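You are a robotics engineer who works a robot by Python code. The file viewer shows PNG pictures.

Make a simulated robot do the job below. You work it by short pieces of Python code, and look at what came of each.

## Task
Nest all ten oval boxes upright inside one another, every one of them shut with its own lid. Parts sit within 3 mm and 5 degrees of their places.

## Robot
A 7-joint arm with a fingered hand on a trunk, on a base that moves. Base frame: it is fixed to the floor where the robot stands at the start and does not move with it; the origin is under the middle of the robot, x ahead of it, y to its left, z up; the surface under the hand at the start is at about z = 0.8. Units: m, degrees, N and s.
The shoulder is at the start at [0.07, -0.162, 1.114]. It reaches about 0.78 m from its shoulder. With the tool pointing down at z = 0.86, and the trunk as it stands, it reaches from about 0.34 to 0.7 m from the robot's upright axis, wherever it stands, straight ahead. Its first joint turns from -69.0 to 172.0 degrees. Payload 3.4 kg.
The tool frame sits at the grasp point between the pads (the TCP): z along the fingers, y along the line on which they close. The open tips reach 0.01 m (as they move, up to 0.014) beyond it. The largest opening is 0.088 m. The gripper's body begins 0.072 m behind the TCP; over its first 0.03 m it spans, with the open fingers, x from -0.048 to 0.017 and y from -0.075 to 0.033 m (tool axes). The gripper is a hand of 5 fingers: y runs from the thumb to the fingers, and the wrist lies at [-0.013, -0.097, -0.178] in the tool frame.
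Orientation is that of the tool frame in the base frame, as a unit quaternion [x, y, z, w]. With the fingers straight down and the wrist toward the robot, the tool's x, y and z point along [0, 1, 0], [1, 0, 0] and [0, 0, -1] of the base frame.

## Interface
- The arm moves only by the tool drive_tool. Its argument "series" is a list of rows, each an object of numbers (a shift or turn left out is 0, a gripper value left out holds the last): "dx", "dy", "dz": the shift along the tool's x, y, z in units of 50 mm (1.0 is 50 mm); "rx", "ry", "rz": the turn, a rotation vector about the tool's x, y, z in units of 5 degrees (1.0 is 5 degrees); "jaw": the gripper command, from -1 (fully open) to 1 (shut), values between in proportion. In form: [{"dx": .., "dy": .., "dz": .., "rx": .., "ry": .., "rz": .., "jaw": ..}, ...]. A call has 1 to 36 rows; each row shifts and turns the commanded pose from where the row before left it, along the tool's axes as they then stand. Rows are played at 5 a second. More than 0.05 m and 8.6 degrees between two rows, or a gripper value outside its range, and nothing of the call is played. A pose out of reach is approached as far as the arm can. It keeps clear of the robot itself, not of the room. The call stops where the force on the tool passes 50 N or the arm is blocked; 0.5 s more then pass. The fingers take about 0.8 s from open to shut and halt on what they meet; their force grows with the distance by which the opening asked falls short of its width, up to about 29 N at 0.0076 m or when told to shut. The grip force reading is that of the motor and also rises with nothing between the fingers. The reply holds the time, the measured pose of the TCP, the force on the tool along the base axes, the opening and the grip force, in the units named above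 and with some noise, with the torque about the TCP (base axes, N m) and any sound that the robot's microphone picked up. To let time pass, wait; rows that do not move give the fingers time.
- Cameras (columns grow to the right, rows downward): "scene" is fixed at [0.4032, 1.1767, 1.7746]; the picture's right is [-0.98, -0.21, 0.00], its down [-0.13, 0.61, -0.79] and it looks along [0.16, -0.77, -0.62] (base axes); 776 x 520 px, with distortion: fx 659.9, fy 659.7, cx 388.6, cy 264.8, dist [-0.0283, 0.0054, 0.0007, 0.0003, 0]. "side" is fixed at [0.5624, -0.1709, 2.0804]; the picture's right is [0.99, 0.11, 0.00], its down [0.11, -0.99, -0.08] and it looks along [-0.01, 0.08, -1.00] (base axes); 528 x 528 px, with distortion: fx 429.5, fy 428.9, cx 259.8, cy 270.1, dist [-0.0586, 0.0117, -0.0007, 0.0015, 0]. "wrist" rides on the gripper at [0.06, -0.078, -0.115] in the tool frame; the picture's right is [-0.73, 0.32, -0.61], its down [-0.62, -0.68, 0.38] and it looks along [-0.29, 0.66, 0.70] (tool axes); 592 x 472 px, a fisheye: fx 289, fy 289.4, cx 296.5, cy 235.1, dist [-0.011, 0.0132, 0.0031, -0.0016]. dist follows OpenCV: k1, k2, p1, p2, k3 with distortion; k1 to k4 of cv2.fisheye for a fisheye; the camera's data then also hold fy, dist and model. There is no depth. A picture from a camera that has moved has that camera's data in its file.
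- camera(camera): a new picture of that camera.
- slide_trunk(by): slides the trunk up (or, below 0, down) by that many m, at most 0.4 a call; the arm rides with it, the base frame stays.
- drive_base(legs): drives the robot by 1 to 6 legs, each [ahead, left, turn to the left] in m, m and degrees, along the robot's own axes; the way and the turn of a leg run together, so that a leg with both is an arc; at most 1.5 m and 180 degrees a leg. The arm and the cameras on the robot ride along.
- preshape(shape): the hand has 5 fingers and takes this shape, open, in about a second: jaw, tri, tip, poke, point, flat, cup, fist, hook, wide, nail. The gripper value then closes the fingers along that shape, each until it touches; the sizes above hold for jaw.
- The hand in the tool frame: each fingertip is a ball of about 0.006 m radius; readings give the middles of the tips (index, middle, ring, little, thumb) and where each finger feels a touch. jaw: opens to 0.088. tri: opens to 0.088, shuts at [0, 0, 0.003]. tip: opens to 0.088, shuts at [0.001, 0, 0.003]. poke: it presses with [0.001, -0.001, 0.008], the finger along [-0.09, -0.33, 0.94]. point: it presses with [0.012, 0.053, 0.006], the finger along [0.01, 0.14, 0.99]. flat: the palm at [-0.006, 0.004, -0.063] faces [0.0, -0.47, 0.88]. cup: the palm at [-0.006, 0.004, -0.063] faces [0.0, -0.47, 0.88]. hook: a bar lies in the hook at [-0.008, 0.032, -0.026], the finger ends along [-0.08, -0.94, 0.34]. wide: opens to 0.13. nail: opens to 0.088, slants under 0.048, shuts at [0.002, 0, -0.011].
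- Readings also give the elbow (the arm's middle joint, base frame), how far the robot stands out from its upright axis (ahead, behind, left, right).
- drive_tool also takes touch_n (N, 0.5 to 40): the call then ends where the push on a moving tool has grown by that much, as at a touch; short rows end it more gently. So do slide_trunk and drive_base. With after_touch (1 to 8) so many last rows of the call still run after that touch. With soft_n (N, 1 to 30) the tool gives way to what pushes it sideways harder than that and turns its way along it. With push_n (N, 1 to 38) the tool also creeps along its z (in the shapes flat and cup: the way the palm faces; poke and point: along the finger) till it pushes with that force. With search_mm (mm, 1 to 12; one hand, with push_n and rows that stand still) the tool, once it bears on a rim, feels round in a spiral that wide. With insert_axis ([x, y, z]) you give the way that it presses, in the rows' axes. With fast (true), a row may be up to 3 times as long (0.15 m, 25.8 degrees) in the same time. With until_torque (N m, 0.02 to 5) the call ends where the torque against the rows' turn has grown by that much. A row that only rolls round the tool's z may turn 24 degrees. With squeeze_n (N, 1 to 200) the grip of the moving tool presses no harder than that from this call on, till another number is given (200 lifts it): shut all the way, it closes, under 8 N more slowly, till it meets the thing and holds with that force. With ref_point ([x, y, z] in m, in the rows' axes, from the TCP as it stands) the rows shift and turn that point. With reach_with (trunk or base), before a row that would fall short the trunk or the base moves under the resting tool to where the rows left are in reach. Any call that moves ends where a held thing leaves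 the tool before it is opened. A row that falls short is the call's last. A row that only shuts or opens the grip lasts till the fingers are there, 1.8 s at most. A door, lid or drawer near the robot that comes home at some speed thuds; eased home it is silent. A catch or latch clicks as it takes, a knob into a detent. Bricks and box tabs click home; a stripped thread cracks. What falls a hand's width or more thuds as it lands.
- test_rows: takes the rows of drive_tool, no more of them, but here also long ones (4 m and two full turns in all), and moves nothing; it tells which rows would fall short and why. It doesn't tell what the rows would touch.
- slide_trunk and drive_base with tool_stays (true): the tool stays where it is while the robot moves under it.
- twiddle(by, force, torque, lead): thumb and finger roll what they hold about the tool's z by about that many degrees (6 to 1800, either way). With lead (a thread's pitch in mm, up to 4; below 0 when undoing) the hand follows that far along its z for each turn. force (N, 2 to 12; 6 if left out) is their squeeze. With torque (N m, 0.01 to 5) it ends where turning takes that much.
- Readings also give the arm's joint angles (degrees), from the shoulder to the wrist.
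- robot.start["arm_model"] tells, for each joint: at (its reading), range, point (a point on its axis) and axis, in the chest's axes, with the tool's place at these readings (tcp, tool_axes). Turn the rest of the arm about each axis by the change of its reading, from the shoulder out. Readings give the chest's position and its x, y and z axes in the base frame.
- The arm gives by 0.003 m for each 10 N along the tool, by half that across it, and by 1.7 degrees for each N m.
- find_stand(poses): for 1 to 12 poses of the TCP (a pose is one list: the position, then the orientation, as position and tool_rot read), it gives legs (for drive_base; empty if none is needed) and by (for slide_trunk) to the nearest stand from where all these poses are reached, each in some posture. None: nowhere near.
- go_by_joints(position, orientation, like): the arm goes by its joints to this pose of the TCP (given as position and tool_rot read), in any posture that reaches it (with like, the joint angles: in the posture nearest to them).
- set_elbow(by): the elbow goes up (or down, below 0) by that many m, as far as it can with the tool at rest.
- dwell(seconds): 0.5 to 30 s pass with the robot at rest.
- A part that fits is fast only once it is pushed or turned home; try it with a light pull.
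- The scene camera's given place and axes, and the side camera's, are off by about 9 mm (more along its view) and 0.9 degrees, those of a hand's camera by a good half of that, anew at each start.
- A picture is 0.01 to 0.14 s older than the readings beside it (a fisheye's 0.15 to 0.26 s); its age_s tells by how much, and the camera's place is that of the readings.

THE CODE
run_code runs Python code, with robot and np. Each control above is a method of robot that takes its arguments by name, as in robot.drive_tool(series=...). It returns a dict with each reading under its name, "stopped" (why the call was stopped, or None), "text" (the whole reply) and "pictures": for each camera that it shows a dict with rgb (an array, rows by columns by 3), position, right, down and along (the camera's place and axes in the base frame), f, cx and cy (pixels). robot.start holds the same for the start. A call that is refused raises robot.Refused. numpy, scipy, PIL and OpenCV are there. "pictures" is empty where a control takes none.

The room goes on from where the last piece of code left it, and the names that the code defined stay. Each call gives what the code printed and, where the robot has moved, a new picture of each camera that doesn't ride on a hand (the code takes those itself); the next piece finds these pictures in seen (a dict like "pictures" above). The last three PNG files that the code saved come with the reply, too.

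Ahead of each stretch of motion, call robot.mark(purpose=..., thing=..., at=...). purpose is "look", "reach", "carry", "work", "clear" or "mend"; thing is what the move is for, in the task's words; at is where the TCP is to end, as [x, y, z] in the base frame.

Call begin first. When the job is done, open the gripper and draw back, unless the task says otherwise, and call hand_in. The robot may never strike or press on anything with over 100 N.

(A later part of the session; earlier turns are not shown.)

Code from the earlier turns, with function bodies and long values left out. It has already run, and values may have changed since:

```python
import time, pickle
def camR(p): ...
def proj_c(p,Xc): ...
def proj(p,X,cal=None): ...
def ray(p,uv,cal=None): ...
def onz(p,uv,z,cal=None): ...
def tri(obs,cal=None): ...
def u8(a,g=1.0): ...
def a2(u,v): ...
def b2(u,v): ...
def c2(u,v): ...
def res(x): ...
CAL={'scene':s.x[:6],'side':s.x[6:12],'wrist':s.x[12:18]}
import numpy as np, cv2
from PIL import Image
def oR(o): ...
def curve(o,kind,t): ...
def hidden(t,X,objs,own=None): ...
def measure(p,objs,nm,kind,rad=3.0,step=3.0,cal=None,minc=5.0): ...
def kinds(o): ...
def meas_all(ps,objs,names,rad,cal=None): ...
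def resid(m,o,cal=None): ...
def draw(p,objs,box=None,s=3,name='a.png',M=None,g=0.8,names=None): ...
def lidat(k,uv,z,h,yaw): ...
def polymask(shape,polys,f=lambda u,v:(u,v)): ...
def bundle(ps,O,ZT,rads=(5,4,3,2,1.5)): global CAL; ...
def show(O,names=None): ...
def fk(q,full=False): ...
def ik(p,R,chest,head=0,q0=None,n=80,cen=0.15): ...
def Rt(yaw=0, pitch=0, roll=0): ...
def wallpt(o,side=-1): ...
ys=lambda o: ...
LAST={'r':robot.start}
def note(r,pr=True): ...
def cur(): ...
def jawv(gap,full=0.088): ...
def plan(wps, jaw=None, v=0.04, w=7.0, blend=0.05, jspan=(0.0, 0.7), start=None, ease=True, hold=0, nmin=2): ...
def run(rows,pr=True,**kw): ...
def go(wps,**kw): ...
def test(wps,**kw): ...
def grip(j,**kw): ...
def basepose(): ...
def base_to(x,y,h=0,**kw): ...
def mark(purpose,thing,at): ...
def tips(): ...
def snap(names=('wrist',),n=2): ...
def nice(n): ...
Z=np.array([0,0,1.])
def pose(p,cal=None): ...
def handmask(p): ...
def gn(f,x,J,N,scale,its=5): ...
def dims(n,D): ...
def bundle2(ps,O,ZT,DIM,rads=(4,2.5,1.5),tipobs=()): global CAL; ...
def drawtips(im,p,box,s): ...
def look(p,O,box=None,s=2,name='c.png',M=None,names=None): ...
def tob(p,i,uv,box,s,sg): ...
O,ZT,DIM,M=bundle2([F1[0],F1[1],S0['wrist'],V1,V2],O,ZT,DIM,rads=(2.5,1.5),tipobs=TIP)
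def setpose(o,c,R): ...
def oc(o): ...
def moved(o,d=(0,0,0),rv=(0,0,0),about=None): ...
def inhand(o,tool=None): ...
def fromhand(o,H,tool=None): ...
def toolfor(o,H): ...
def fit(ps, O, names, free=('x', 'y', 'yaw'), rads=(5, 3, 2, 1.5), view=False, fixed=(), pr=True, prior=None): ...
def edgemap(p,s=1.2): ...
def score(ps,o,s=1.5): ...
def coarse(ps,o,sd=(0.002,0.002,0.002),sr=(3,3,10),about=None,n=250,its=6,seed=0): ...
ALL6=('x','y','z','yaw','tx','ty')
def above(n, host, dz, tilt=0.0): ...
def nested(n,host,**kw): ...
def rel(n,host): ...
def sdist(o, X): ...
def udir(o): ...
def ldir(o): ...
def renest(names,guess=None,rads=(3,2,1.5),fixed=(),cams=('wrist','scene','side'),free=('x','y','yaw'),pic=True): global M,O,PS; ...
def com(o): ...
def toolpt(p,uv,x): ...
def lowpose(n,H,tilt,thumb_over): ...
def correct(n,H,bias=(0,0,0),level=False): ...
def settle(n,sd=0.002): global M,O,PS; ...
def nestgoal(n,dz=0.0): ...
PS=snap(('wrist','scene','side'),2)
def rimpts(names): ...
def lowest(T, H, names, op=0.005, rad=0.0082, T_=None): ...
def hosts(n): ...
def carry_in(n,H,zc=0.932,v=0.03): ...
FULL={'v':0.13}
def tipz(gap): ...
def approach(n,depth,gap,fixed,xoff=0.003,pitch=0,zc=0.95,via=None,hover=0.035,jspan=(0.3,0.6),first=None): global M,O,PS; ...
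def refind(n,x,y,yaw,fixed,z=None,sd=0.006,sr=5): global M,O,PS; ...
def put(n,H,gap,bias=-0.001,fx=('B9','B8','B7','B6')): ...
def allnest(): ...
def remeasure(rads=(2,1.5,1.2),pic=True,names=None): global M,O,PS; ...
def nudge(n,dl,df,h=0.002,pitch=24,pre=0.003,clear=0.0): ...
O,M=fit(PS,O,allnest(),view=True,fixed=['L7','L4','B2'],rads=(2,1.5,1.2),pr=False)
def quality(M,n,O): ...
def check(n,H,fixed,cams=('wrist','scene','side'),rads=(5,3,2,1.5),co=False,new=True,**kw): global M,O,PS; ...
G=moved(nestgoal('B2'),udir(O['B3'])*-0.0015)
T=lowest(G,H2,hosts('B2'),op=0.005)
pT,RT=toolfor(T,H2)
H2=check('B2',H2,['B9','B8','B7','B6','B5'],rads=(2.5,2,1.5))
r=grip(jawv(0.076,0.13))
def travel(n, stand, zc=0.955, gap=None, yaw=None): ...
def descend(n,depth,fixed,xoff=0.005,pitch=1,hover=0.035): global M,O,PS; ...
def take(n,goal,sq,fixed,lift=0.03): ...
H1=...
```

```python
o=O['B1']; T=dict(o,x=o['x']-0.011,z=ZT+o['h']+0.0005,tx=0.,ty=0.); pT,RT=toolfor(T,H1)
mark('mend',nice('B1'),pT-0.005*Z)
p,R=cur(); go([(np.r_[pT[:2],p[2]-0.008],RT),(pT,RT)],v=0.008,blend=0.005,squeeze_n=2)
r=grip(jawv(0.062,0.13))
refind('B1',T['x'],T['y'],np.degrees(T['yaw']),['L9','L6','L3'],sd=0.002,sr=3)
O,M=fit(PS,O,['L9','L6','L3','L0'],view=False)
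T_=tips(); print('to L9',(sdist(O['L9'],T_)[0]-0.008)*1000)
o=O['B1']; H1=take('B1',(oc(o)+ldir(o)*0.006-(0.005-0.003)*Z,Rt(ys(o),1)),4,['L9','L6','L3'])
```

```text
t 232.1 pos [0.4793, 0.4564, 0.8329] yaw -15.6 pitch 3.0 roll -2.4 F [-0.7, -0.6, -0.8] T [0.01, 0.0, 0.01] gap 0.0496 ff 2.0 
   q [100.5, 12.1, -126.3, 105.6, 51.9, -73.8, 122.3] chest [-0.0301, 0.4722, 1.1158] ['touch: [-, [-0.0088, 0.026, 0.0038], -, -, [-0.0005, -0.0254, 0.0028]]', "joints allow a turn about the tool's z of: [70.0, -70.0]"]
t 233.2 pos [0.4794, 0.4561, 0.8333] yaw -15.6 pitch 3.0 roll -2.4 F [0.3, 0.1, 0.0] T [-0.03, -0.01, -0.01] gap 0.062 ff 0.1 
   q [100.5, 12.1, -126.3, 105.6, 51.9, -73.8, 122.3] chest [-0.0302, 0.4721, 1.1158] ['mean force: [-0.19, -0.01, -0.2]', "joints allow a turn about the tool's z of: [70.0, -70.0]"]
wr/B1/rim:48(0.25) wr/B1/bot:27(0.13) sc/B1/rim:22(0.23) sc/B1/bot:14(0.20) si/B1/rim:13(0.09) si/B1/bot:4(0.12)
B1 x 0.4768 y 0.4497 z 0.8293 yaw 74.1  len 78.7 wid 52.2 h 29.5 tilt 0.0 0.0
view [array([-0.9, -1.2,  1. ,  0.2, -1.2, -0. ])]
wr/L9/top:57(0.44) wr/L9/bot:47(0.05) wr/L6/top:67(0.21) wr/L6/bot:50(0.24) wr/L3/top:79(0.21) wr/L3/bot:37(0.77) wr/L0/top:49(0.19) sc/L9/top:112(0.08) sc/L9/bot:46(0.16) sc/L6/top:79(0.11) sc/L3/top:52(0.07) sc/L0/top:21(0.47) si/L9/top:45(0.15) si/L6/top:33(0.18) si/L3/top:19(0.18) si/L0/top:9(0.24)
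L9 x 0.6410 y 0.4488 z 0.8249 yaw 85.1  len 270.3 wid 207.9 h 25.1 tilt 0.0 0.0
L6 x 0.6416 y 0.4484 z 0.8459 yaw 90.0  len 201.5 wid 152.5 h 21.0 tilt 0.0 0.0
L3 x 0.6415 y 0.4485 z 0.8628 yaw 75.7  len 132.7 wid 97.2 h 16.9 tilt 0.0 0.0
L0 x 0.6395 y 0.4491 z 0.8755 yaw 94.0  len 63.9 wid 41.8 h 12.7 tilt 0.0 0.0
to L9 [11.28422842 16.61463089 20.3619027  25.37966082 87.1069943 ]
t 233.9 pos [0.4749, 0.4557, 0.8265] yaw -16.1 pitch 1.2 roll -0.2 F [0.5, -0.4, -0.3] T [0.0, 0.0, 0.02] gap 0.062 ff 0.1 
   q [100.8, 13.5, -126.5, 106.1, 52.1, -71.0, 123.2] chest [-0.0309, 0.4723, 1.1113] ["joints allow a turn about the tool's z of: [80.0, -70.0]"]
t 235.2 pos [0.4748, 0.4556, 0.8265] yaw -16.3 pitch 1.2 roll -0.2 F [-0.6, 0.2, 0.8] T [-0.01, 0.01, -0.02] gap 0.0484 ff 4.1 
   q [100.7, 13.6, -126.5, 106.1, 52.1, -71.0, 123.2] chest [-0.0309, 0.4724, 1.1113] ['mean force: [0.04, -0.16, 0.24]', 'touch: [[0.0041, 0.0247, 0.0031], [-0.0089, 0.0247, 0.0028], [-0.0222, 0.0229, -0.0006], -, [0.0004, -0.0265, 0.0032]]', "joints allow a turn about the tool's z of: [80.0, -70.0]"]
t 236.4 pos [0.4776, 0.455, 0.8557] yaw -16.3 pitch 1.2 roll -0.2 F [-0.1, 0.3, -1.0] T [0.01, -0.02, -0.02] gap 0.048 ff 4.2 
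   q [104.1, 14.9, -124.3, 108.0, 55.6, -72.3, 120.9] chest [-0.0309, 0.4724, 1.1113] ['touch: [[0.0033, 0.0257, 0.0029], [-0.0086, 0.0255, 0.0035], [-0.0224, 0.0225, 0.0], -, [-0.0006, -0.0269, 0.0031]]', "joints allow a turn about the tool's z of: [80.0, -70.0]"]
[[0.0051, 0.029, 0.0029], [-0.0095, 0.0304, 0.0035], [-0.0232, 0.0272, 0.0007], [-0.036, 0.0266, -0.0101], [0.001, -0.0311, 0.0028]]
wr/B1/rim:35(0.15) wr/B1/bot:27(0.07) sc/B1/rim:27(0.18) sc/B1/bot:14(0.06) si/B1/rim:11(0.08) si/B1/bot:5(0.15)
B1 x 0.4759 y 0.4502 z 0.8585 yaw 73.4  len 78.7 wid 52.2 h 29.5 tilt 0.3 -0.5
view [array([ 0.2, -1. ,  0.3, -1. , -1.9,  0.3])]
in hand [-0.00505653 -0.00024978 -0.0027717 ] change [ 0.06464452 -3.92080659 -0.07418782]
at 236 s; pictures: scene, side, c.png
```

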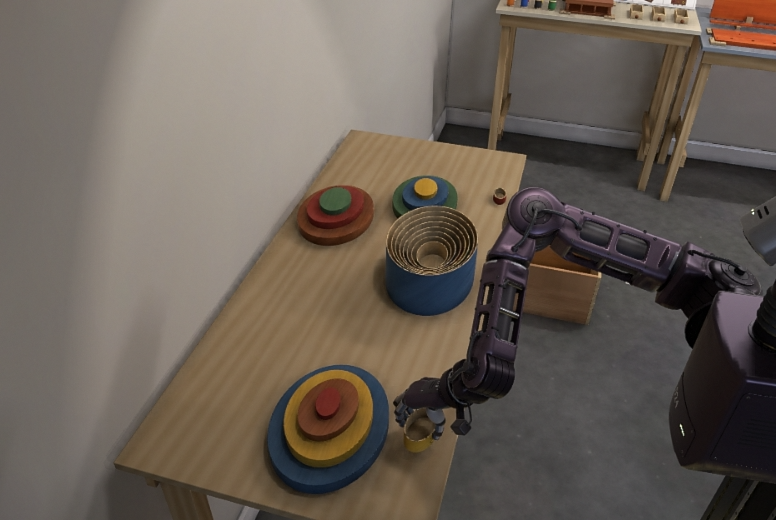

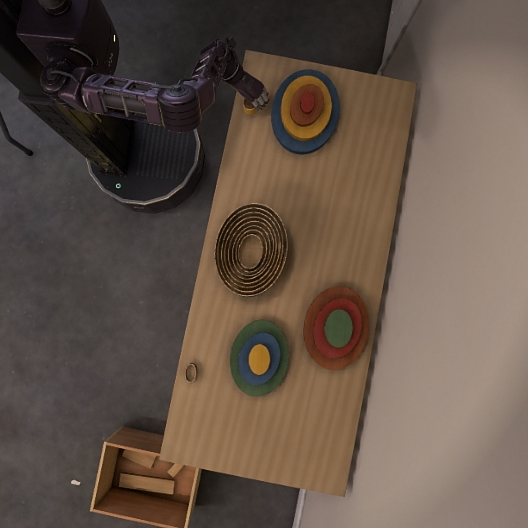

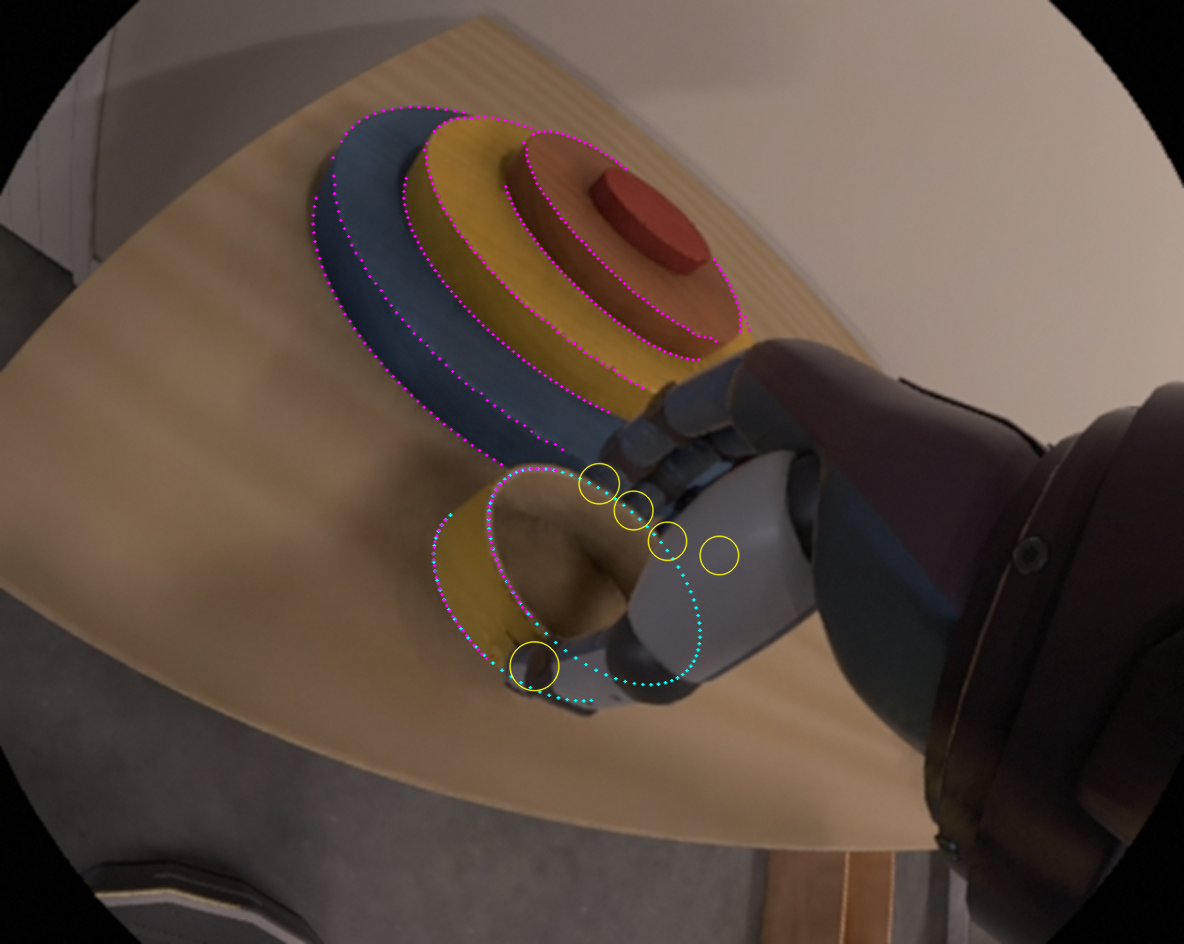

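```python
def carry_drive(n,H,stand,G1,zc=0.94):
    p1,R1=toolfor(G1,H); p,R=cur(); bp,_=basepose(); zt=toolfor(dict(G1,z=zc+G1['h']),H)[0][2]
    mark('carry',nice(n),p1-0.02*Z)
    pre=np.r_[p1[:2]+bp-np.array(stand),zt]
    wp=[(np.r_[p[:2],zt-0.005],R),(pre,R1)]
    t=robot.test_rows(series=plan(wp))['text']
    if not t.startswith('every row is in reach'): print(t); return False
    r=go(wp,v=[0.025,0.035],w=5,blend=0.035)
    if r['stopped']: return False
    r=base_to(*stand)
    if r['stopped']: return False
    go([(p1,R1)],v=0.02,hold=1); return True
def over(n,dz=0.012):
    G=nestgoal(n); return dict(G,z=O['B%d'%(int(n[1])+1)]['z']+dz+G['h'])
def put(n,H,gap,fx=('B9','B8','B7','B6','B5','B4'),bias=(0,0,0)):
    H=check(n,H,list(fx),co=True,sr=(2,2,2),sd=(.001,.001,.001)); host='B%d'%(int(n[1])+1); rel(n,host)
    if np.linalg.norm(oc(O[n])[:2]-oc(O[host])[:2])>0.008 or abs(O[n]['tx'])+abs(O[n]['ty'])>0.15:
        look(PS[0],O,None,2,'c.png',M); print('NOT PLACED'); return H
    G=moved(nestgoal(n),bias); T=lowest(G,H,hosts(n)); print('drop',T['z']-G['z'])
    pT,RT=toolfor(T,H); go([(pT,RT)],v=0.009,hold=2,squeeze_n=2)
    H=check(n,H,list(fx),rads=(3,2,1.5)); off=(com(O[n])-oc(G))[:2]; print('com off',off*1000)
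    if np.linalg.norm(off)>0.001:
        pT,RT=correct(n,H,bias); go([(pT,RT)],v=0.004)
    mark('clear',nice(n),pT)
    r=grip(jawv(gap,FULL['v'])); settle(n)
if carry_drive('B1',H1,(-0.02,0.10),over('B1',0.02)):
    put('B1',H1,0.057,bias=(0.0006,0.0004,0))
```

```text
t 238.4 pos [0.5155, 0.3644, 0.9677] yaw -2.9 pitch 0.9 roll -0.4 F [-1.0, 0.2, -0.3] T [0.01, 0.0, 0.0] gap 0.0467 ff 3.6 
   q [120.3, 34.4, -125.3, 108.7, 68.0, -57.7, 85.2] chest [-0.0302, 0.472, 1.1152] ['touch: [[0.005, 0.025, 0.0032], [-0.0083, 0.0245, 0.0032], [-0.0221, 0.023, 0.0005], -, [0.0, -0.0267, 0.0025]]', "joints allow a turn about the tool's z of: [80.0, -110.0]"]
t 241.3 pos [0.5252, -0.0095, 0.9664] yaw -3.2 pitch 0.7 roll -0.5 F [0.0, 0.4, 0.6] T [0.0, 0.03, 0.01] gap 0.0467 ff 4.4 
   q [120.3, 34.4, -125.3, 108.8, 67.9, -57.8, 85.4] chest [-0.0192, 0.0994, 1.1153] ['touch: [[0.004, 0.0251, 0.0037], [-0.0086, 0.0248, 0.003], [-0.0217, 0.0233, 0.0002], -, [-0.0009, -0.0269, 0.0021]]']
t 242.3 pos [0.5259, -0.008, 0.9148] yaw -3.2 pitch 0.7 roll -0.5 F [0.5, -0.1, -0.4] T [0.02, -0.01, 0.0] gap 0.0467 ff 3.5 
   q [111.5, 34.8, -124.0, 108.8, 58.4, -58.2, 90.2] chest [-0.019, 0.0996, 1.1156] ['touch: [[0.0042, 0.0254, 0.0026], [-0.0085, 0.0256, 0.0034], [-0.0218, 0.0229, 0.0003], -, [0.0006, -0.0256, 0.0021]]', "joints allow a turn about the tool's z of: [80.0, -40.0]"]
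wr/B1/rim:35(0.19) wr/B1/bot:28(0.13) sc/B1/rim:22(0.37) sc/B1/bot:10(0.54) si/B1/rim:10(0.76)
B1 x 0.5257 y -0.0134 z 0.9209 yaw 82.5  len 78.7 wid 52.2 h 29.5 tilt -0.2 0.8
view [array([ 1.6, -2.5, -3.8, -0.3,  0.4, -5. ])]
B1 in B2: along long 0.5 mm, toward far side 0.9 mm, dz 52.1, yaw -4.3, tilt -0.2 0.8
drop 0.028353173469923165
t 243.8 pos [0.5252, -0.0074, 0.8864] yaw 0.3 pitch 1.5 roll -0.0 F [1.1, -1.4, 0.0] T [-0.01, -0.02, -0.01] gap 0.0483 ff 2.0 
   q [107.2, 35.8, -124.6, 108.7, 52.2, -54.8, 90.2] chest [-0.0192, 0.0998, 1.1156] ['mean force: [0.15, 0.05, -0.08]', 'touch: [[0.0036, 0.0246, 0.0035], [-0.0077, 0.0253, 0.0025], [-0.0209, 0.022, 0.0008], -, [-0.0016, -0.0276, 0.0029]]', "joints allow a turn about the tool's z of: [90.0, -30.0]"]
wr/B1/rim:37(0.12) wr/B1/bot:27(0.12) sc/B1/rim:21(0.15) si/B1/rim:8(0.45)
B1 x 0.5249 y -0.0137 z 0.8894 yaw 89.7  len 78.7 wid 52.2 h 29.5 tilt -1.1 0.3
view [array([ 0.6, -0.1, -0.6,  0.9,  0.3, -2.3])]
com off [-0.56473094 -0.66101972]
t 244.8 pos [0.5253, -0.0074, 0.8866] yaw 0.3 pitch 1.5 roll -0.0 F [0.2, 0.8, 0.3] T [0.0, 0.01, 0.03] gap 0.0567 ff 0.2 
   q [107.3, 35.8, -124.6, 108.7, 52.2, -54.8, 90.2] chest [-0.0191, 0.0998, 1.1156] ['mean force: [0.06, 0.08, 0.01]', "joints allow a turn about the tool's z of: [90.0, -30.0]"]
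wr/B1:61(0.10) wr/B2:64(0.05) wr/B3:89(0.06) wr/B4:104(0.07) wr/B5:110(0.07) wr/B6:116(0.13) wr/B7:114(0.14) wr/B8:102(0.10) wr/B9:92(0.13) sc/B1:17(0.36) sc/B2:19(0.44) sc/B3:20(0.19) sc/B4:30(0.17) sc/B5:27(0.09) sc/B6:36(0.12) sc/B7:33(0.13) sc/B8:42(0.22) sc/B9:73(0.16) si/B1:6(0.21) si/B2:22(0.25) si/B3:31(0.20) si/B4:34(0.12) si/B5:49(0.20) si/B6:54(0.11) si/B7:66(0.07) si/B8:68(0.15) si/B9:82(0.15)
B1 in B2: along long 2.1 mm, toward far side -0.2 mm, dz -6.3, yaw 1.5, tilt 0.0 0.0
B2 in B3: along long -1.3 mm, toward far side -2.1 mm, dz -6.3, yaw 0.5, tilt 0.0 0.0
B3 in B4: along long 0.5 mm, toward far side -0.6 mm, dz -6.3, yaw 3.5, tilt 0.0 0.0
B4 in B5: along long -1.2 mm, toward far side 1.6 mm, dz -6.3, yaw 3.4, tilt 0.0 0.0
B5 in B6: along long 0.9 mm, toward far side 0.6 mm, dz -6.3, yaw -2.5, tilt 0.0 0.0
B6 in B7: along long 0.1 mm, toward far side -0.6 mm, dz -6.8, yaw -2.2, tilt 0.0 0.0
B7 in B8: along long 0.5 mm, toward far side 0.7 mm, dz -6.3, yaw -0.7, tilt 0.0 0.0
B8 in B9: along long -0.2 mm, toward far side -1.6 mm, dz -6.3, yaw -0.4, tilt 0.0 0.0
B9 x 0.5271 y -0.0130 z 0.9135 yaw 85.8  len 262.2 wid 199.8 h 113.7 tilt 0.0 0.0
at 245 s; pictures: scene, side, c.png
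```

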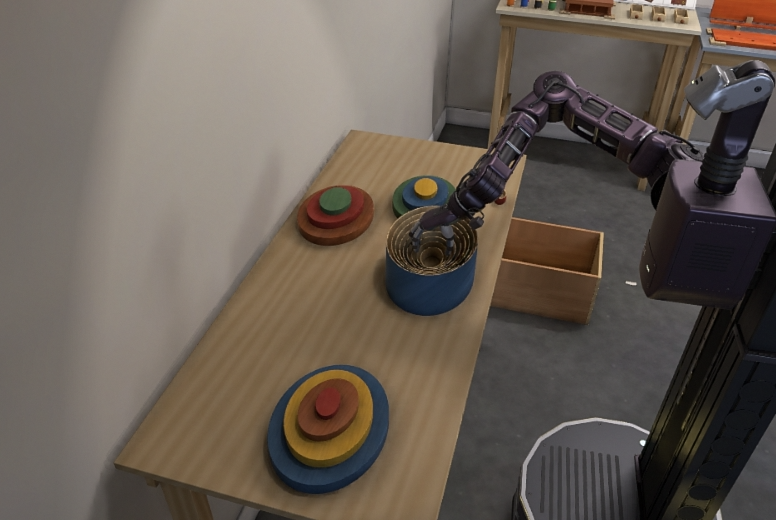

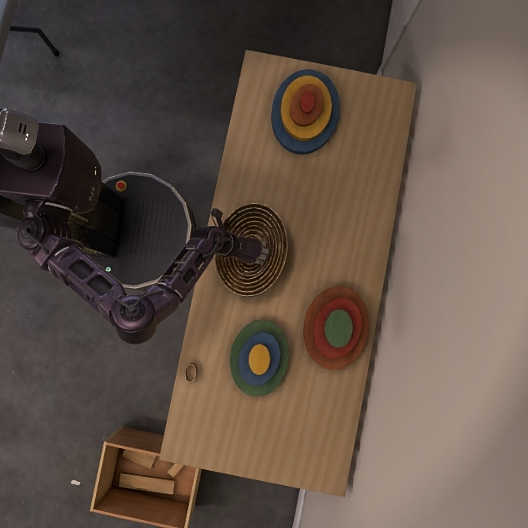

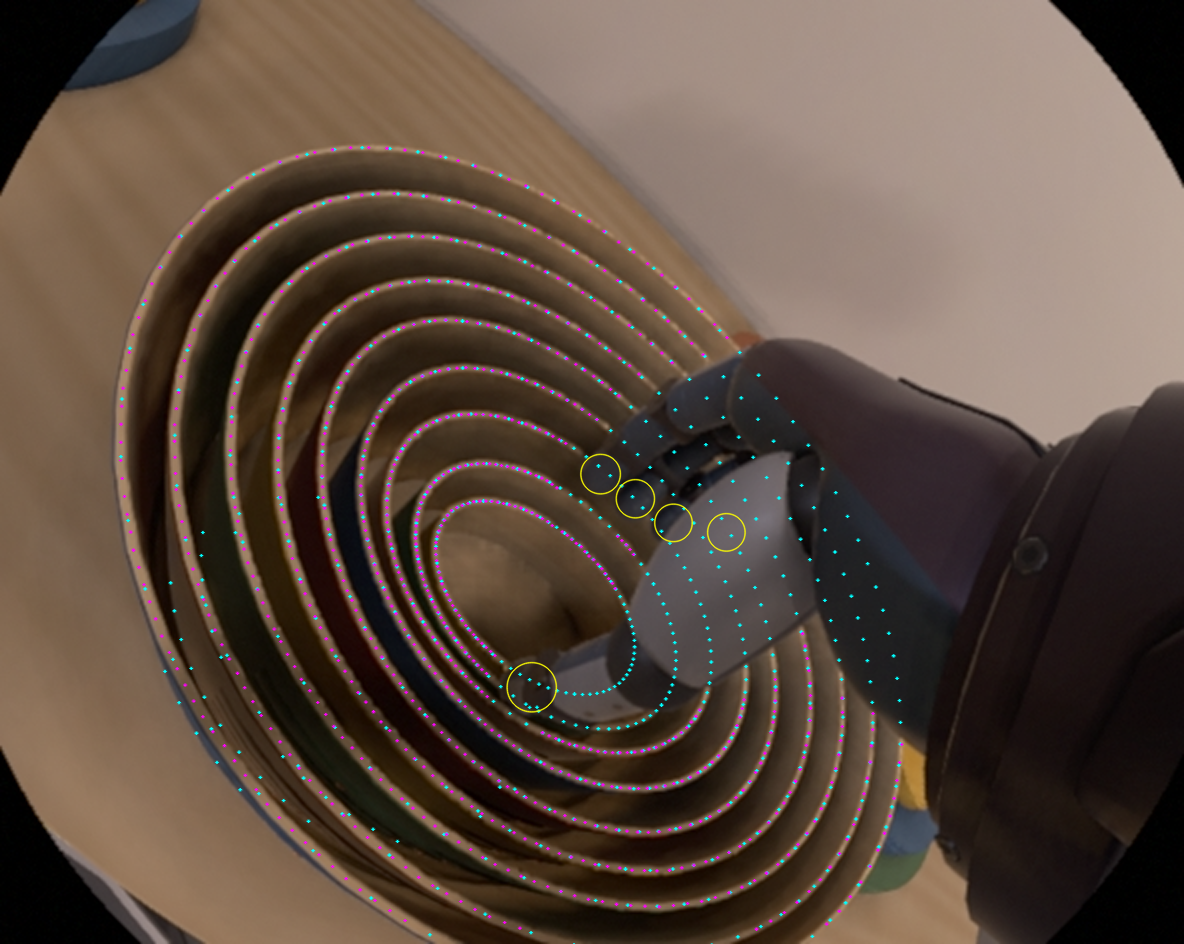

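```python
g=approach('B0',0.004,0.052,['L7','L4','L1'],xoff=0.005,pitch=1,zc=0.945)
if g is not None:
    H0=take('B0',g,3.5,['L7','L4','L1'])
    look(PS[0],O,(190,190,370,370),6,'c.png',M,names=['B0'])
```

```text
t 249.1 pos [0.3907, -0.3821, 0.8526] yaw 2.1 pitch 1.4 roll -0.3 F [-0.4, -0.3, -1.0] T [-0.02, 0.01, 0.01] gap 0.0523 ff 0.1 
   q [113.3, 97.4, -127.0, 96.9, 86.4, -38.4, -2.2] chest [-0.022, 0.0985, 1.1152] ["joints allow a turn about the tool's z of: [90.0, -80.0]"]
wr/B0/rim:45(0.11) wr/B0/bot:21(0.11) sc/B0/rim:16(0.21) sc/B0/bot:6(0.08) si/B0/rim:7(0.72)
B0 x 0.3907 y -0.3855 z 0.8188 yaw 93.8  len 55.7 wid 33.7 h 19.0 tilt 0.0 0.0
view [array([-1.2, -0.4, -0.4,  2.5,  0.3, -1.8])]
t 250.3 pos [0.3906, -0.381, 0.819] yaw 3.9 pitch 1.0 roll -0.0 F [0.0, -0.5, 0.1] T [-0.01, -0.01, 0.04] gap 0.0523 ff 0.2 
   q [109.3, 94.0, -131.9, 93.6, 91.1, -29.6, -6.3] chest [-0.022, 0.0985, 1.1152] ["joints allow a turn about the tool's z of: [0.0, 0.0]"]
t 252.0 pos [0.3908, -0.3811, 0.8193] yaw 3.9 pitch 1.0 roll -0.0 F [-0.9, -0.5, 0.8] T [-0.01, 0.04, 0.01] gap 0.0291 ff 3.4 
   q [109.3, 94.0, -131.9, 93.6, 91.0, -29.7, -6.2] chest [-0.022, 0.0985, 1.1152] ['mean force: [0.15, 0.05, 0.17]', 'touch: [[0.0044, 0.0146, 0.0037], [-0.0084, 0.0152, 0.0019], [-0.0213, 0.0102, -0.0001], -, [0.0, -0.0186, 0.0031]]', "joints allow a turn about the tool's z of: [0.0, 0.0]"]
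t 253.3 pos [0.3897, -0.3813, 0.8486] yaw 3.9 pitch 1.0 roll -0.0 F [-0.5, -0.6, -0.4] T [-0.01, 0.02, 0.0] gap 0.0291 ff 3.4 
   q [111.1, 96.4, -126.3, 95.9, 89.2, -37.1, -5.3] chest [-0.022, 0.0985, 1.1152] ['touch: [[0.0042, 0.0148, 0.0033], [-0.0081, 0.0149, 0.0029], [-0.0205, 0.0111, 0.0003], -, [0.0001, -0.0182, 0.0028]]', "joints allow a turn about the tool's z of: [100.0, -70.0]"]
[[0.0048, 0.0194, 0.0034], [-0.0088, 0.0197, 0.0038], [-0.0229, 0.0146, 0.0003], [-0.0352, 0.033, -0.0092], [0.0008, -0.0231, 0.0026]]
wr/B0/rim:20(0.15) wr/B0/bot:17(0.07) sc/B0/rim:16(0.12) sc/B0/bot:6(0.22) si/B0/rim:8(0.17)
B0 x 0.3914 y -0.3845 z 0.8497 yaw 91.6  len 55.7 wid 33.7 h 19.0 tilt 1.1 0.6
view [array([ 0.1, -1.3, -1.1,  0.6,  0.3, -2.3])]
in hand [-0.00331829  0.00149601 -0.00102433] change [ 1.04736497  1.91860368 -1.56400138]
at 253 s; pictures: scene, side, c.png
```

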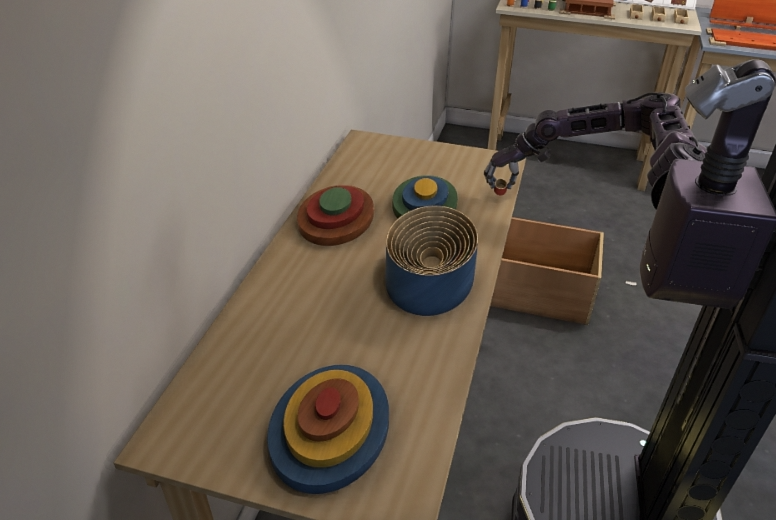

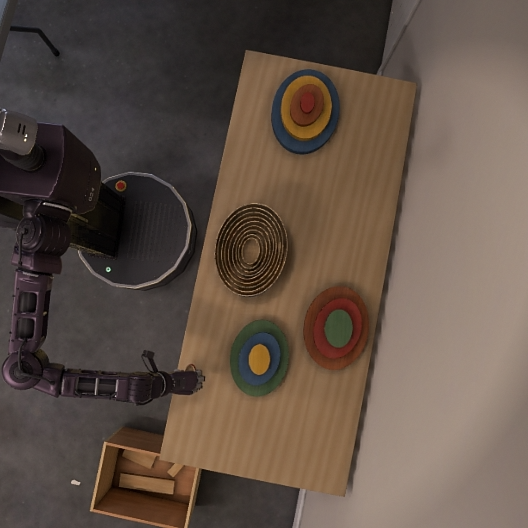

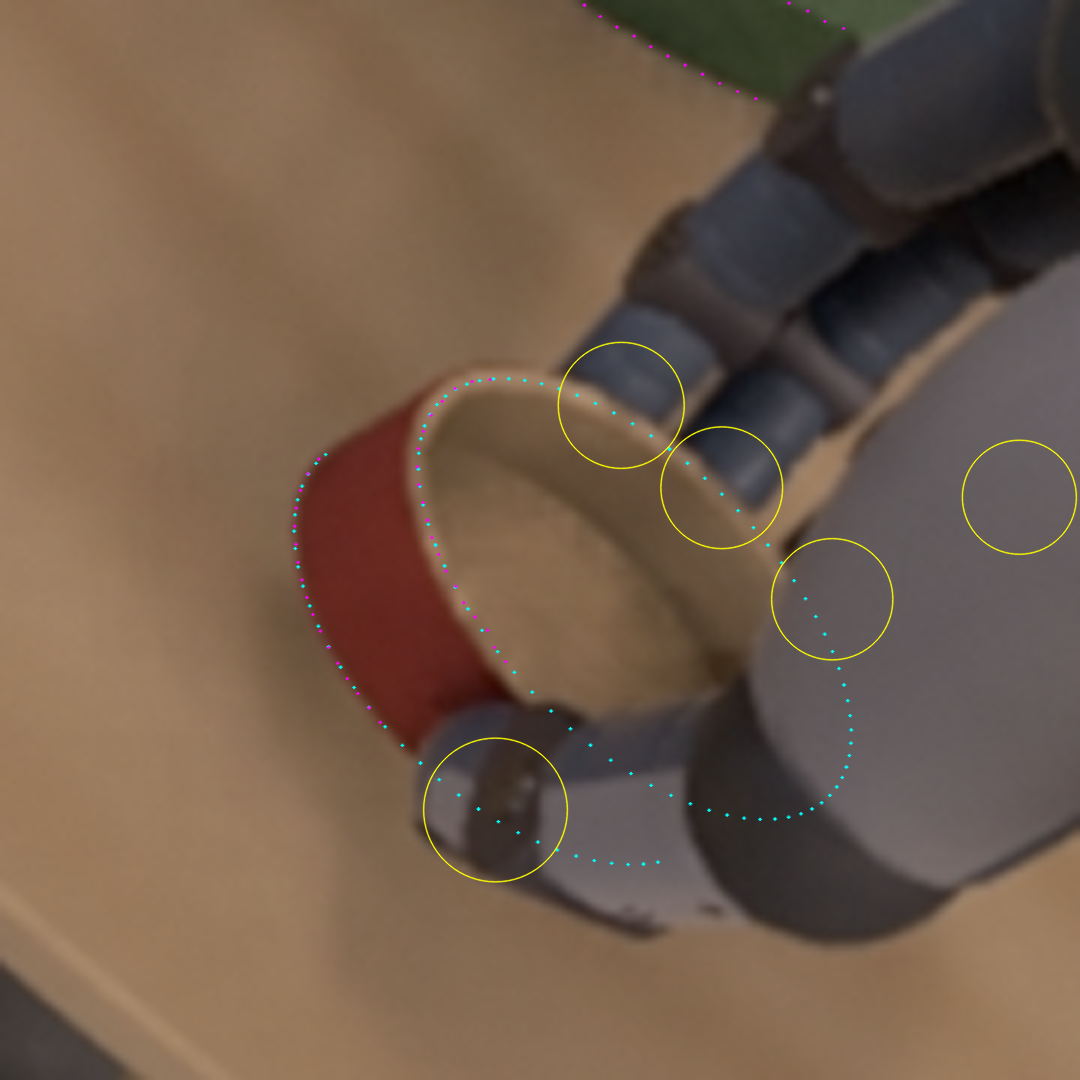

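```python
def handmask(p):
    H,W=p['rgb'].shape[:2]; P,R=p['tool']; T=p['tips']; t0,_=pose(p); reg=np.zeros((H,W),np.uint8)
    def seg(m,a,b,r):
        for s in np.linspace(0,1,8):
            X=P+R@((1-s)*np.array(a)+s*np.array(b)); q=proj(p,X)
            if np.isfinite(q).all() and np.abs(q).max()<3000: cv2.circle(m,(int(round(q[0])),int(round(q[1]))),int(np.ceil(p['f']*r/np.linalg.norm(X-t0))),1,-1)
    for i,t in enumerate(T):
        if i<4: mid=np.array([t[0],0.55*t[1]+0.022,-0.032]); base=np.array([t[0]*1.1+0.003,0.018,-0.065]); seg(reg,t,mid,0.016); seg(reg,mid,base,0.016)
        else: mid=np.array([0,0.3*t[1]-0.024,-0.04]); seg(reg,t,mid,0.016); seg(reg,mid,(-0.005,-0.03,-0.075),0.02)
    g=cv2.GaussianBlur(p['rgb'],(0,0),0.7); r_,g_,b_=g[...,0],g[...,1],g[...,2]; v=g.max(2)+10
    grey=((r_-g_)/v<0.24)&((g_-r_)/v<0.085)&((b_-r_)/v<0.24)&((g_-b_)/v<0.09)
    m=(grey&(reg>0)).astype(np.uint8)
    if p['name']=='wrist':
        m=cv2.morphologyEx(m,cv2.MORPH_OPEN,np.ones((3,3),np.uint8))
        m|=polymask((472,592),[[(735,365),(760,335),(1184,375),(1184,944),(965,944),(925,750),(835,670),(812,610),(700,660),(660,620),(700,510),(800,450)]],c2).astype(np.uint8)
        k=4
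    else:
        for a,b in [((0.005,0.012,-0.07),(0.0,-0.05,-0.115)),((-0.03,0.012,-0.07),(-0.025,-0.05,-0.115))]: seg(m,a,b,0.019)
        seg(m,(-0.013,-0.05,-0.12),(-0.013,-0.097,-0.178),0.04); seg(m,(0.06,-0.08,-0.118),(0.06,-0.085,-0.123),0.02)
        k=1
    p['mask']=cv2.dilate(m,cv2.getStructuringElement(cv2.MORPH_ELLIPSE,(2*k+1,2*k+1)))>0
    for kk in [kk for kk in p if isinstance(kk,tuple)]: del p[kk]
    return p
_snap=snap
def snap(names=('wrist',),n=2): return [handmask(p) for p in _snap(names,n)]
for p in PS: handmask(p)
def mv(p,box,s):
    q=dict(p); q['rgb']=p['rgb'].copy(); e=p['mask']^(cv2.erode(p['mask'].astype(np.uint8),np.ones((3,3),np.uint8))>0); q['rgb'][e]=(0,200,0); return look(q,O,box,s,None,names=[])
H0=check('B0',H0,['L7','L4','L1'],new=False); print(H0[0])
uv=proj(PS[1],cur()[0]).astype(int)
Image.fromarray(np.concatenate([mv(PS[0],(200,160,400,360),4),mv(PS[1],(uv[0]-40,uv[1]-50,uv[0]+40,uv[1]+30),10)],1)).save('a.png')
```

```text
wr/B0/rim:25(0.12) wr/B0/bot:18(0.07) sc/B0/rim:11(0.11) sc/B0/bot:6(0.20) si/B0/rim:3(0.34)
B0 x 0.3914 y -0.3846 z 0.8496 yaw 91.5  len 55.7 wid 33.7 h 19.0 tilt 1.1 0.6
view [array([ 0.1, -1.3, -1.1,  0.6,  0.4, -2.4])]
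[-0.00337689  0.00152738 -0.000923  ]
at 253 s; pictures: a.png
```

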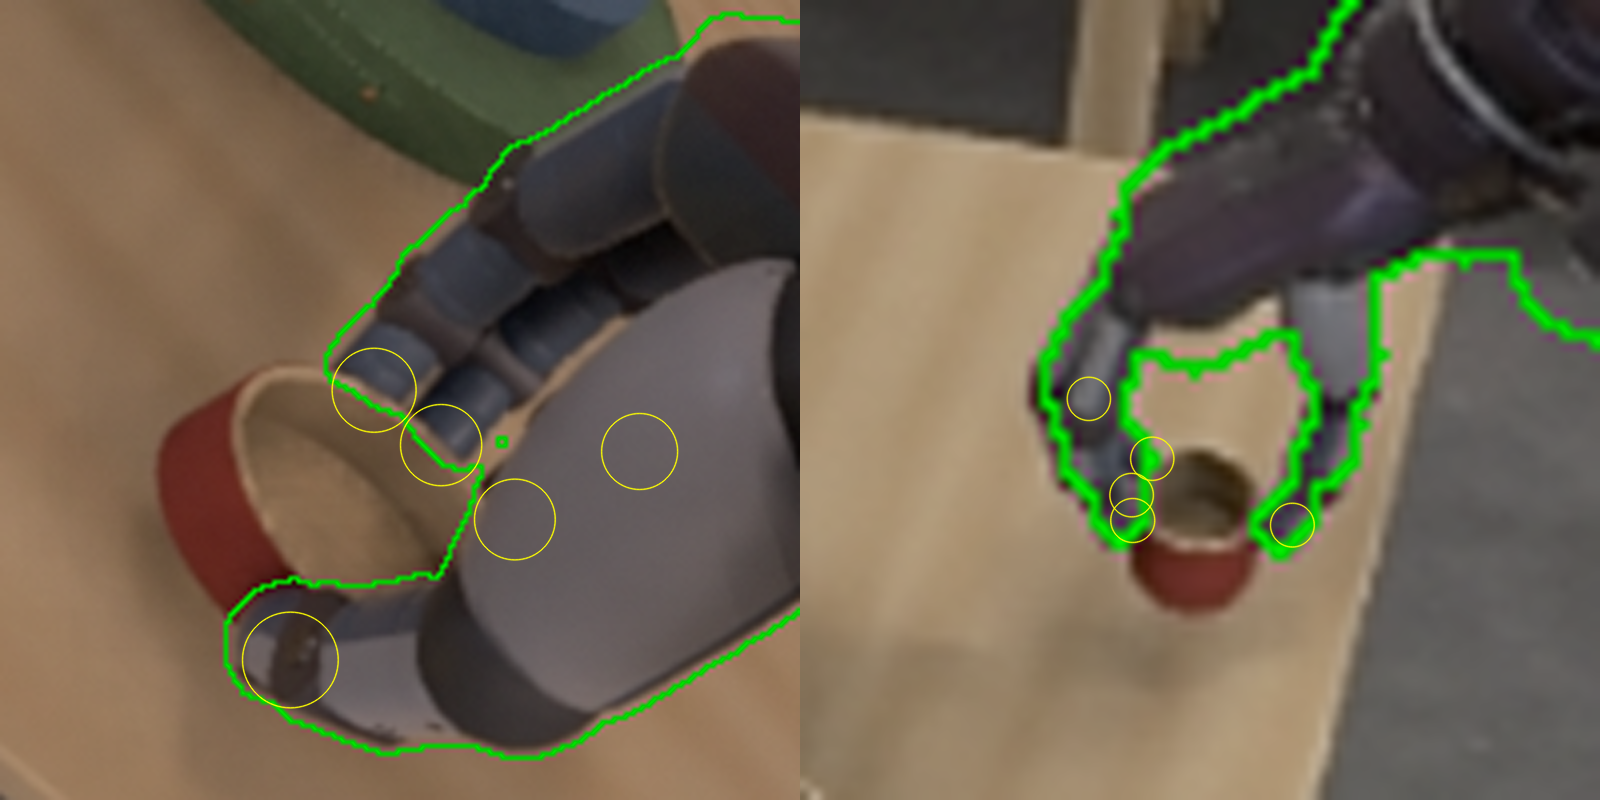

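```python
def carry_in(n,H,zc=0.934,v=0.03,G1=None):
    T1=G1 or over(n,0.016); p1,R1=toolfor(T1,H); p,R=cur()
    zt=toolfor(dict(T1,z=zc+T1['h']),H)[0][2]
    mark('carry',nice(n),p1-0.015*Z)
    wp=[(np.r_[p[:2],zt+0.005],R),(np.r_[p1[:2],zt+0.005],R1),(p1,R1)]
    return go(wp,v=[v,v+0.005,0.02],w=5,blend=[0.035,0.02],hold=2)
r=carry_in('B0',H0)
if not r['stopped']: put('B0',H0,0.038,bias=(0.0003,-0.0003,0))
```

```text
t 258.4 pos [0.5246, -0.0078, 0.8978] yaw 0.4 pitch 1.5 roll -0.9 F [0.4, 0.3, 0.2] T [0.02, -0.03, 0.01] gap 0.029 ff 3.4 
   q [98.2, 39.5, -110.4, 108.9, 51.0, -64.0, 82.0] chest [-0.0204, 0.1, 1.1176] ['mean force: [0.26, 0.05, -0.03]', 'touch: [[0.0043, 0.0152, 0.0033], [-0.008, 0.0152, 0.0037], [-0.0216, 0.0115, -0.0005], -, [-0.0014, -0.018, 0.0029]]', "joints allow a turn about the tool's z of: [90.0, -120.0]"]
wr/B0/rim:25(0.15) wr/B0/bot:19(0.06) sc/B0/rim:11(0.13) sc/B0/bot:6(0.13)
B0 x 0.5246 y -0.0120 z 0.8976 yaw 87.6  len 55.7 wid 33.7 h 19.0 tilt -1.3 -0.2
view [array([-0.3, -1.6, -0.5,  0.6, -0.4, -1.6])]
B0 in B1: along long -0.5 mm, toward far side -0.3 mm, dz 35.2, yaw -1.3, tilt -1.3 -0.2
drop 0.022487628091696354
t 259.8 pos [0.5263, -0.0088, 0.8769] yaw 0.5 pitch 1.1 roll 0.4 F [-0.7, 0.1, -1.3] T [-0.02, 0.01, 0.0] gap 0.0271 ff 1.8 
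   q [95.4, 39.8, -110.4, 107.8, 48.9, -61.9, 82.9] chest [-0.0203, 0.1, 1.1176] ['mean force: [-0.45, -0.33, 0.03]', 'touch: [[0.0029, 0.0145, 0.0043], [-0.0091, 0.0134, 0.0042], [-0.0205, 0.0107, 0.0001], -, [-0.0003, -0.019, 0.0028]]', "joints allow a turn about the tool's z of: [90.0, -40.0]"]
wr/B0/rim:24(0.11) wr/B0/bot:19(0.22) sc/B0/rim:12(0.16)
B0 x 0.5252 y -0.0128 z 0.8779 yaw 89.3  len 55.7 wid 33.7 h 19.0 tilt 0.4 -0.1
view [array([ 0.9, -2.3, -0.3, -0.7, -2.7,  1. ])]
com off [ 0.12158286 -0.92065545]
t 261.1 pos [0.5263, -0.0086, 0.877] yaw 0.5 pitch 1.1 roll 0.4 F [-0.5, -0.1, -0.3] T [0.0, 0.05, 0.0] gap 0.0382 ff 0.1 
   q [95.4, 39.8, -110.4, 107.8, 48.9, -61.9, 82.8] chest [-0.0203, 0.1, 1.1176] ['mean force: [-0.1, -0.13, 0.08]', "joints allow a turn about the tool's z of: [90.0, -40.0]"]
wr/B0:44(0.08) wr/B1:55(0.08) wr/B2:95(0.10) wr/B3:105(0.10) wr/B4:110(0.09) wr/B5:115(0.10) wr/B6:112(0.14) wr/B7:114(0.13) wr/B8:97(0.13) wr/B9:87(0.15) sc/B0:13(0.38) sc/B1:9(0.34) sc/B2:13(0.27) sc/B3:14(0.23) sc/B4:23(0.33) sc/B5:23(0.21) sc/B6:30(0.11) sc/B7:27(0.20) sc/B8:28(0.21) sc/B9:59(0.18) si/B2:8(0.07) si/B3:23(0.21) si/B4:28(0.15) si/B5:42(0.17) si/B6:50(0.08) si/B7:59(0.07) si/B8:62(0.15) si/B9:69(0.12)
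B0 in B1: along long -0.6 mm, toward far side -0.5 mm, dz -6.3, yaw -2.4, tilt 0.0 0.0
B1 in B2: along long 2.2 mm, toward far side -0.4 mm, dz -6.3, yaw 0.9, tilt 0.0 0.0
B2 in B3: along long -1.2 mm, toward far side -1.9 mm, dz -6.3, yaw 1.3, tilt 0.0 0.0
B3 in B4: along long 0.5 mm, toward far side -0.7 mm, dz -6.3, yaw 3.4, tilt 0.0 0.0
B4 in B5: along long -1.2 mm, toward far side 1.6 mm, dz -6.3, yaw 3.4, tilt 0.0 0.0
B5 in B6: along long 0.9 mm, toward far side 0.6 mm, dz -6.3, yaw -2.5, tilt 0.0 0.0
B6 in B7: along long 0.2 mm, toward far side -0.6 mm, dz -6.8, yaw -2.2, tilt 0.0 0.0
B7 in B8: along long 0.5 mm, toward far side 0.8 mm, dz -6.3, yaw -0.6, tilt 0.0 0.0
B8 in B9: along long -0.2 mm, toward far side -1.6 mm, dz -6.3, yaw -0.3, tilt 0.0 0.0
B9 x 0.5270 y -0.0130 z 0.9135 yaw 85.8  len 262.2 wid 199.8 h 113.7 tilt 0.0 0.0
at 261 s; pictures: scene, side, c.png
```

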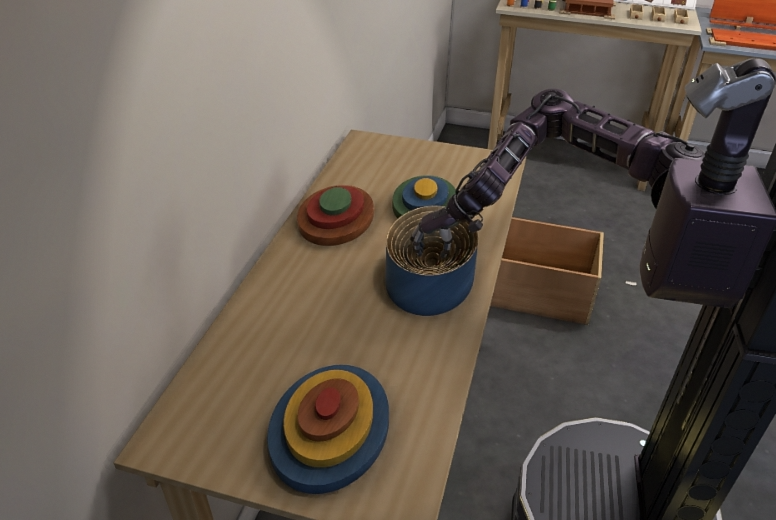

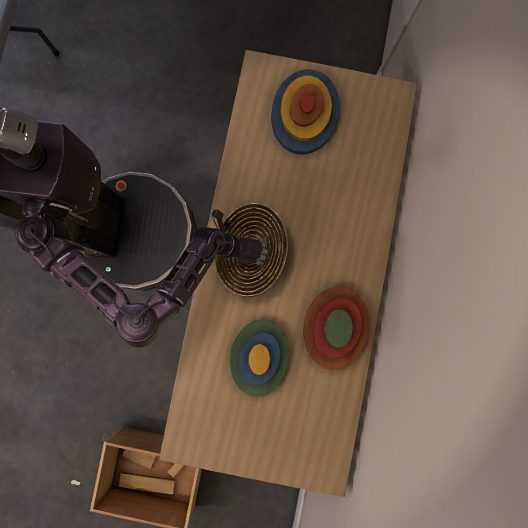

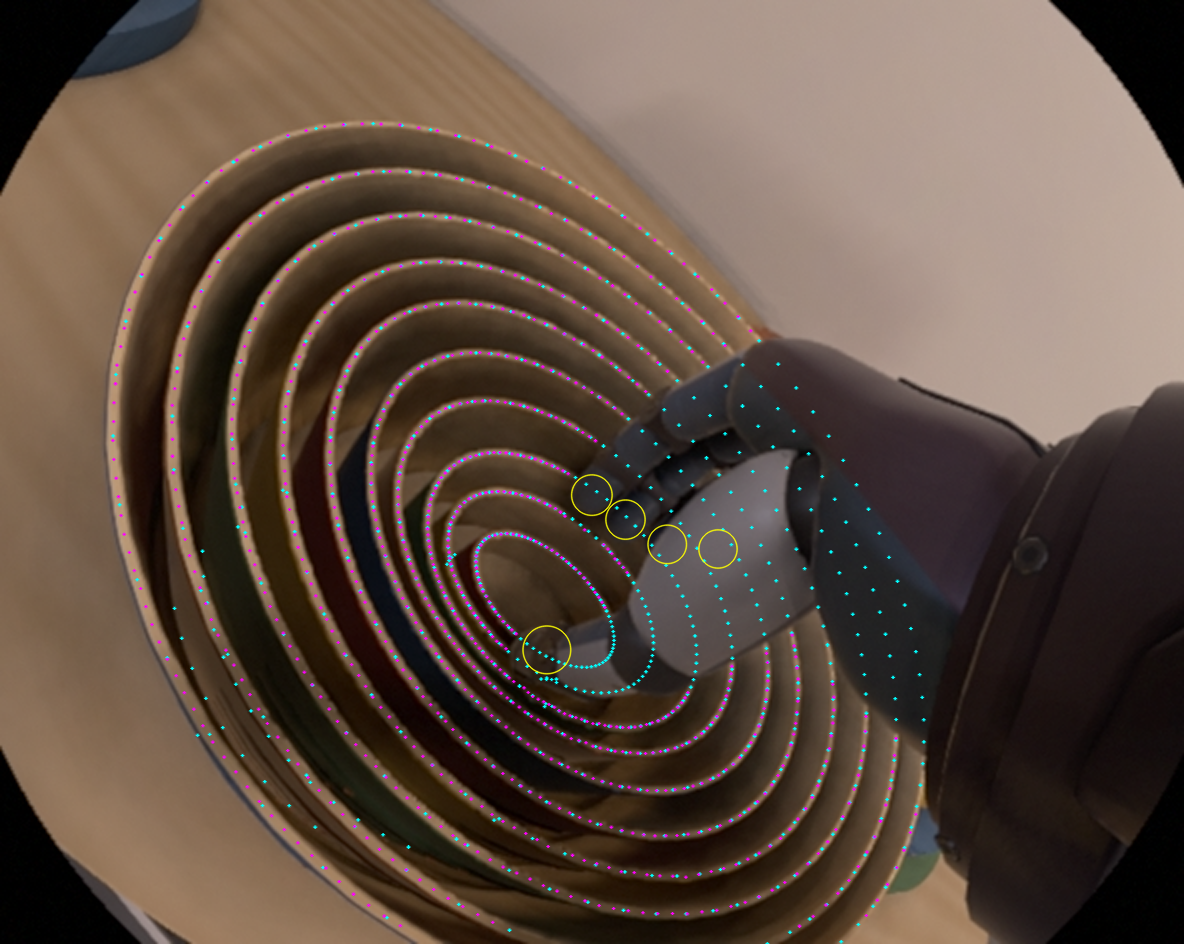

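```python
pickle.dump(dict(O=O,CAL=CAL,DIM=DIM,ZT=ZT),open('state.pkl','wb'))
if travel('L0',(0.03,0.45),zc=0.95,gap=0.06):
    g=descend('L0',0.0035,['L9','L6','L3'],xoff=0.005)
    HL=take('L0',g,3.5,['L9','L6','L3'],lift=0.025)
    look(PS[0],O,(190,170,390,370),5,'c.png',M,names=['L0'])
```

```text
t 263.0 pos [0.5876, 0.0993, 0.9492] yaw 4.0 pitch 0.9 roll 0.0 F [0.3, 0.1, -0.3] T [0.01, 0.02, 0.05] gap 0.0586 ff 0.0 
   q [100.8, 18.7, -104.6, 84.1, 65.3, -63.4, 70.6] chest [-0.0193, 0.1007, 1.1163] ["joints allow a turn about the tool's z of: [70.0, -90.0]"]
t 265.7 pos [0.6373, 0.4524, 0.9506] yaw 4.1 pitch 1.0 roll -0.0 F [-0.4, 0.2, 1.6] T [-0.01, -0.01, -0.03] gap 0.0586 ff 0.0 
   q [100.8, 18.7, -104.6, 84.1, 65.2, -63.3, 70.6] chest [0.0293, 0.452, 1.1171] 
t 266.7 pos [0.6387, 0.4549, 0.9082] yaw 4.1 pitch 1.0 roll -0.0 F [1.0, 0.2, -0.1] T [0.0, 0.03, -0.01] gap 0.0586 ff 0.1 
   q [96.1, 17.9, -105.9, 83.1, 60.3, -61.0, 73.1] chest [0.0294, 0.4519, 1.1171] ["joints allow a turn about the tool's z of: [70.0, -90.0]"]
wr/L0/top:52(0.16) wr/L0/bot:5(1.06) sc/L0/top:20(0.19) si/L0/top:3(0.12)
L0 x 0.6408 y 0.4485 z 0.8755 yaw 91.9  len 63.9 wid 41.8 h 12.7 tilt 0.0 0.0
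view [array([ 2.5, -1.2, -2.3, -0.6, -2. , -2.6])]
t 268.0 pos [0.6412, 0.4535, 0.8761] yaw 2.1 pitch 0.8 roll -0.0 F [1.0, 0.2, 0.6] T [0.02, -0.03, 0.0] gap 0.0586 ff 0.0 
   q [92.3, 16.8, -107.4, 80.9, 56.6, -59.4, 76.7] chest [0.0301, 0.453, 1.1197] ["joints allow a turn about the tool's z of: [70.0, -90.0]"]
t 269.7 pos [0.6415, 0.4533, 0.8763] yaw 2.1 pitch 0.8 roll 0.1 F [-0.5, -0.1, -0.8] T [-0.03, -0.01, 0.0] gap 0.0364 ff 3.6 
   q [92.3, 16.8, -107.4, 80.9, 56.6, -59.4, 76.6] chest [0.0301, 0.4528, 1.1196] ['mean force: [0.05, -0.19, 0.1]', 'touch: [[0.0033, 0.019, 0.0027], [-0.0078, 0.0182, 0.0029], [-0.0224, 0.0161, -0.0003], -, [-0.0003, -0.0207, 0.002]]', "joints allow a turn about the tool's z of: [70.0, -90.0]"]
t 270.7 pos [0.6412, 0.4523, 0.9] yaw 2.1 pitch 0.8 roll 0.1 F [1.1, -0.3, -1.0] T [0.01, 0.03, -0.02] gap 0.0352 ff 3.5 
   q [94.6, 17.4, -105.8, 82.0, 59.0, -61.5, 75.0] chest [0.0301, 0.4528, 1.1196] ['touch: [[0.0042, 0.0188, 0.0031], [-0.0093, 0.0192, 0.0043], [-0.0216, 0.0167, 0.0017], -, [0.0, -0.0214, 0.0027]]', "joints allow a turn about the tool's z of: [70.0, -90.0]"]
[[0.005, 0.023, 0.0038], [-0.0091, 0.0241, 0.0029], [-0.0231, 0.0208, 0.0016], [-0.0361, 0.0198, -0.0106], [0.0009, -0.0254, 0.0015]]
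wr/L0/top:21(0.33) wr/L0/bot:20(0.13) sc/L0/top:9(0.11) sc/L0/bot:7(0.55)
L0 x 0.6421 y 0.4476 z 0.8975 yaw 86.3  len 63.9 wid 41.8 h 12.7 tilt -0.0 -0.0
view [array([-1. ,  0.5,  1.1,  0.2, -3.3, -1.9])]
in hand [-0.00474877  0.0007169   0.00249258] change [-0.00942978  1.65172949  1.72880189]
at 271 s; pictures: scene, side, c.png
```

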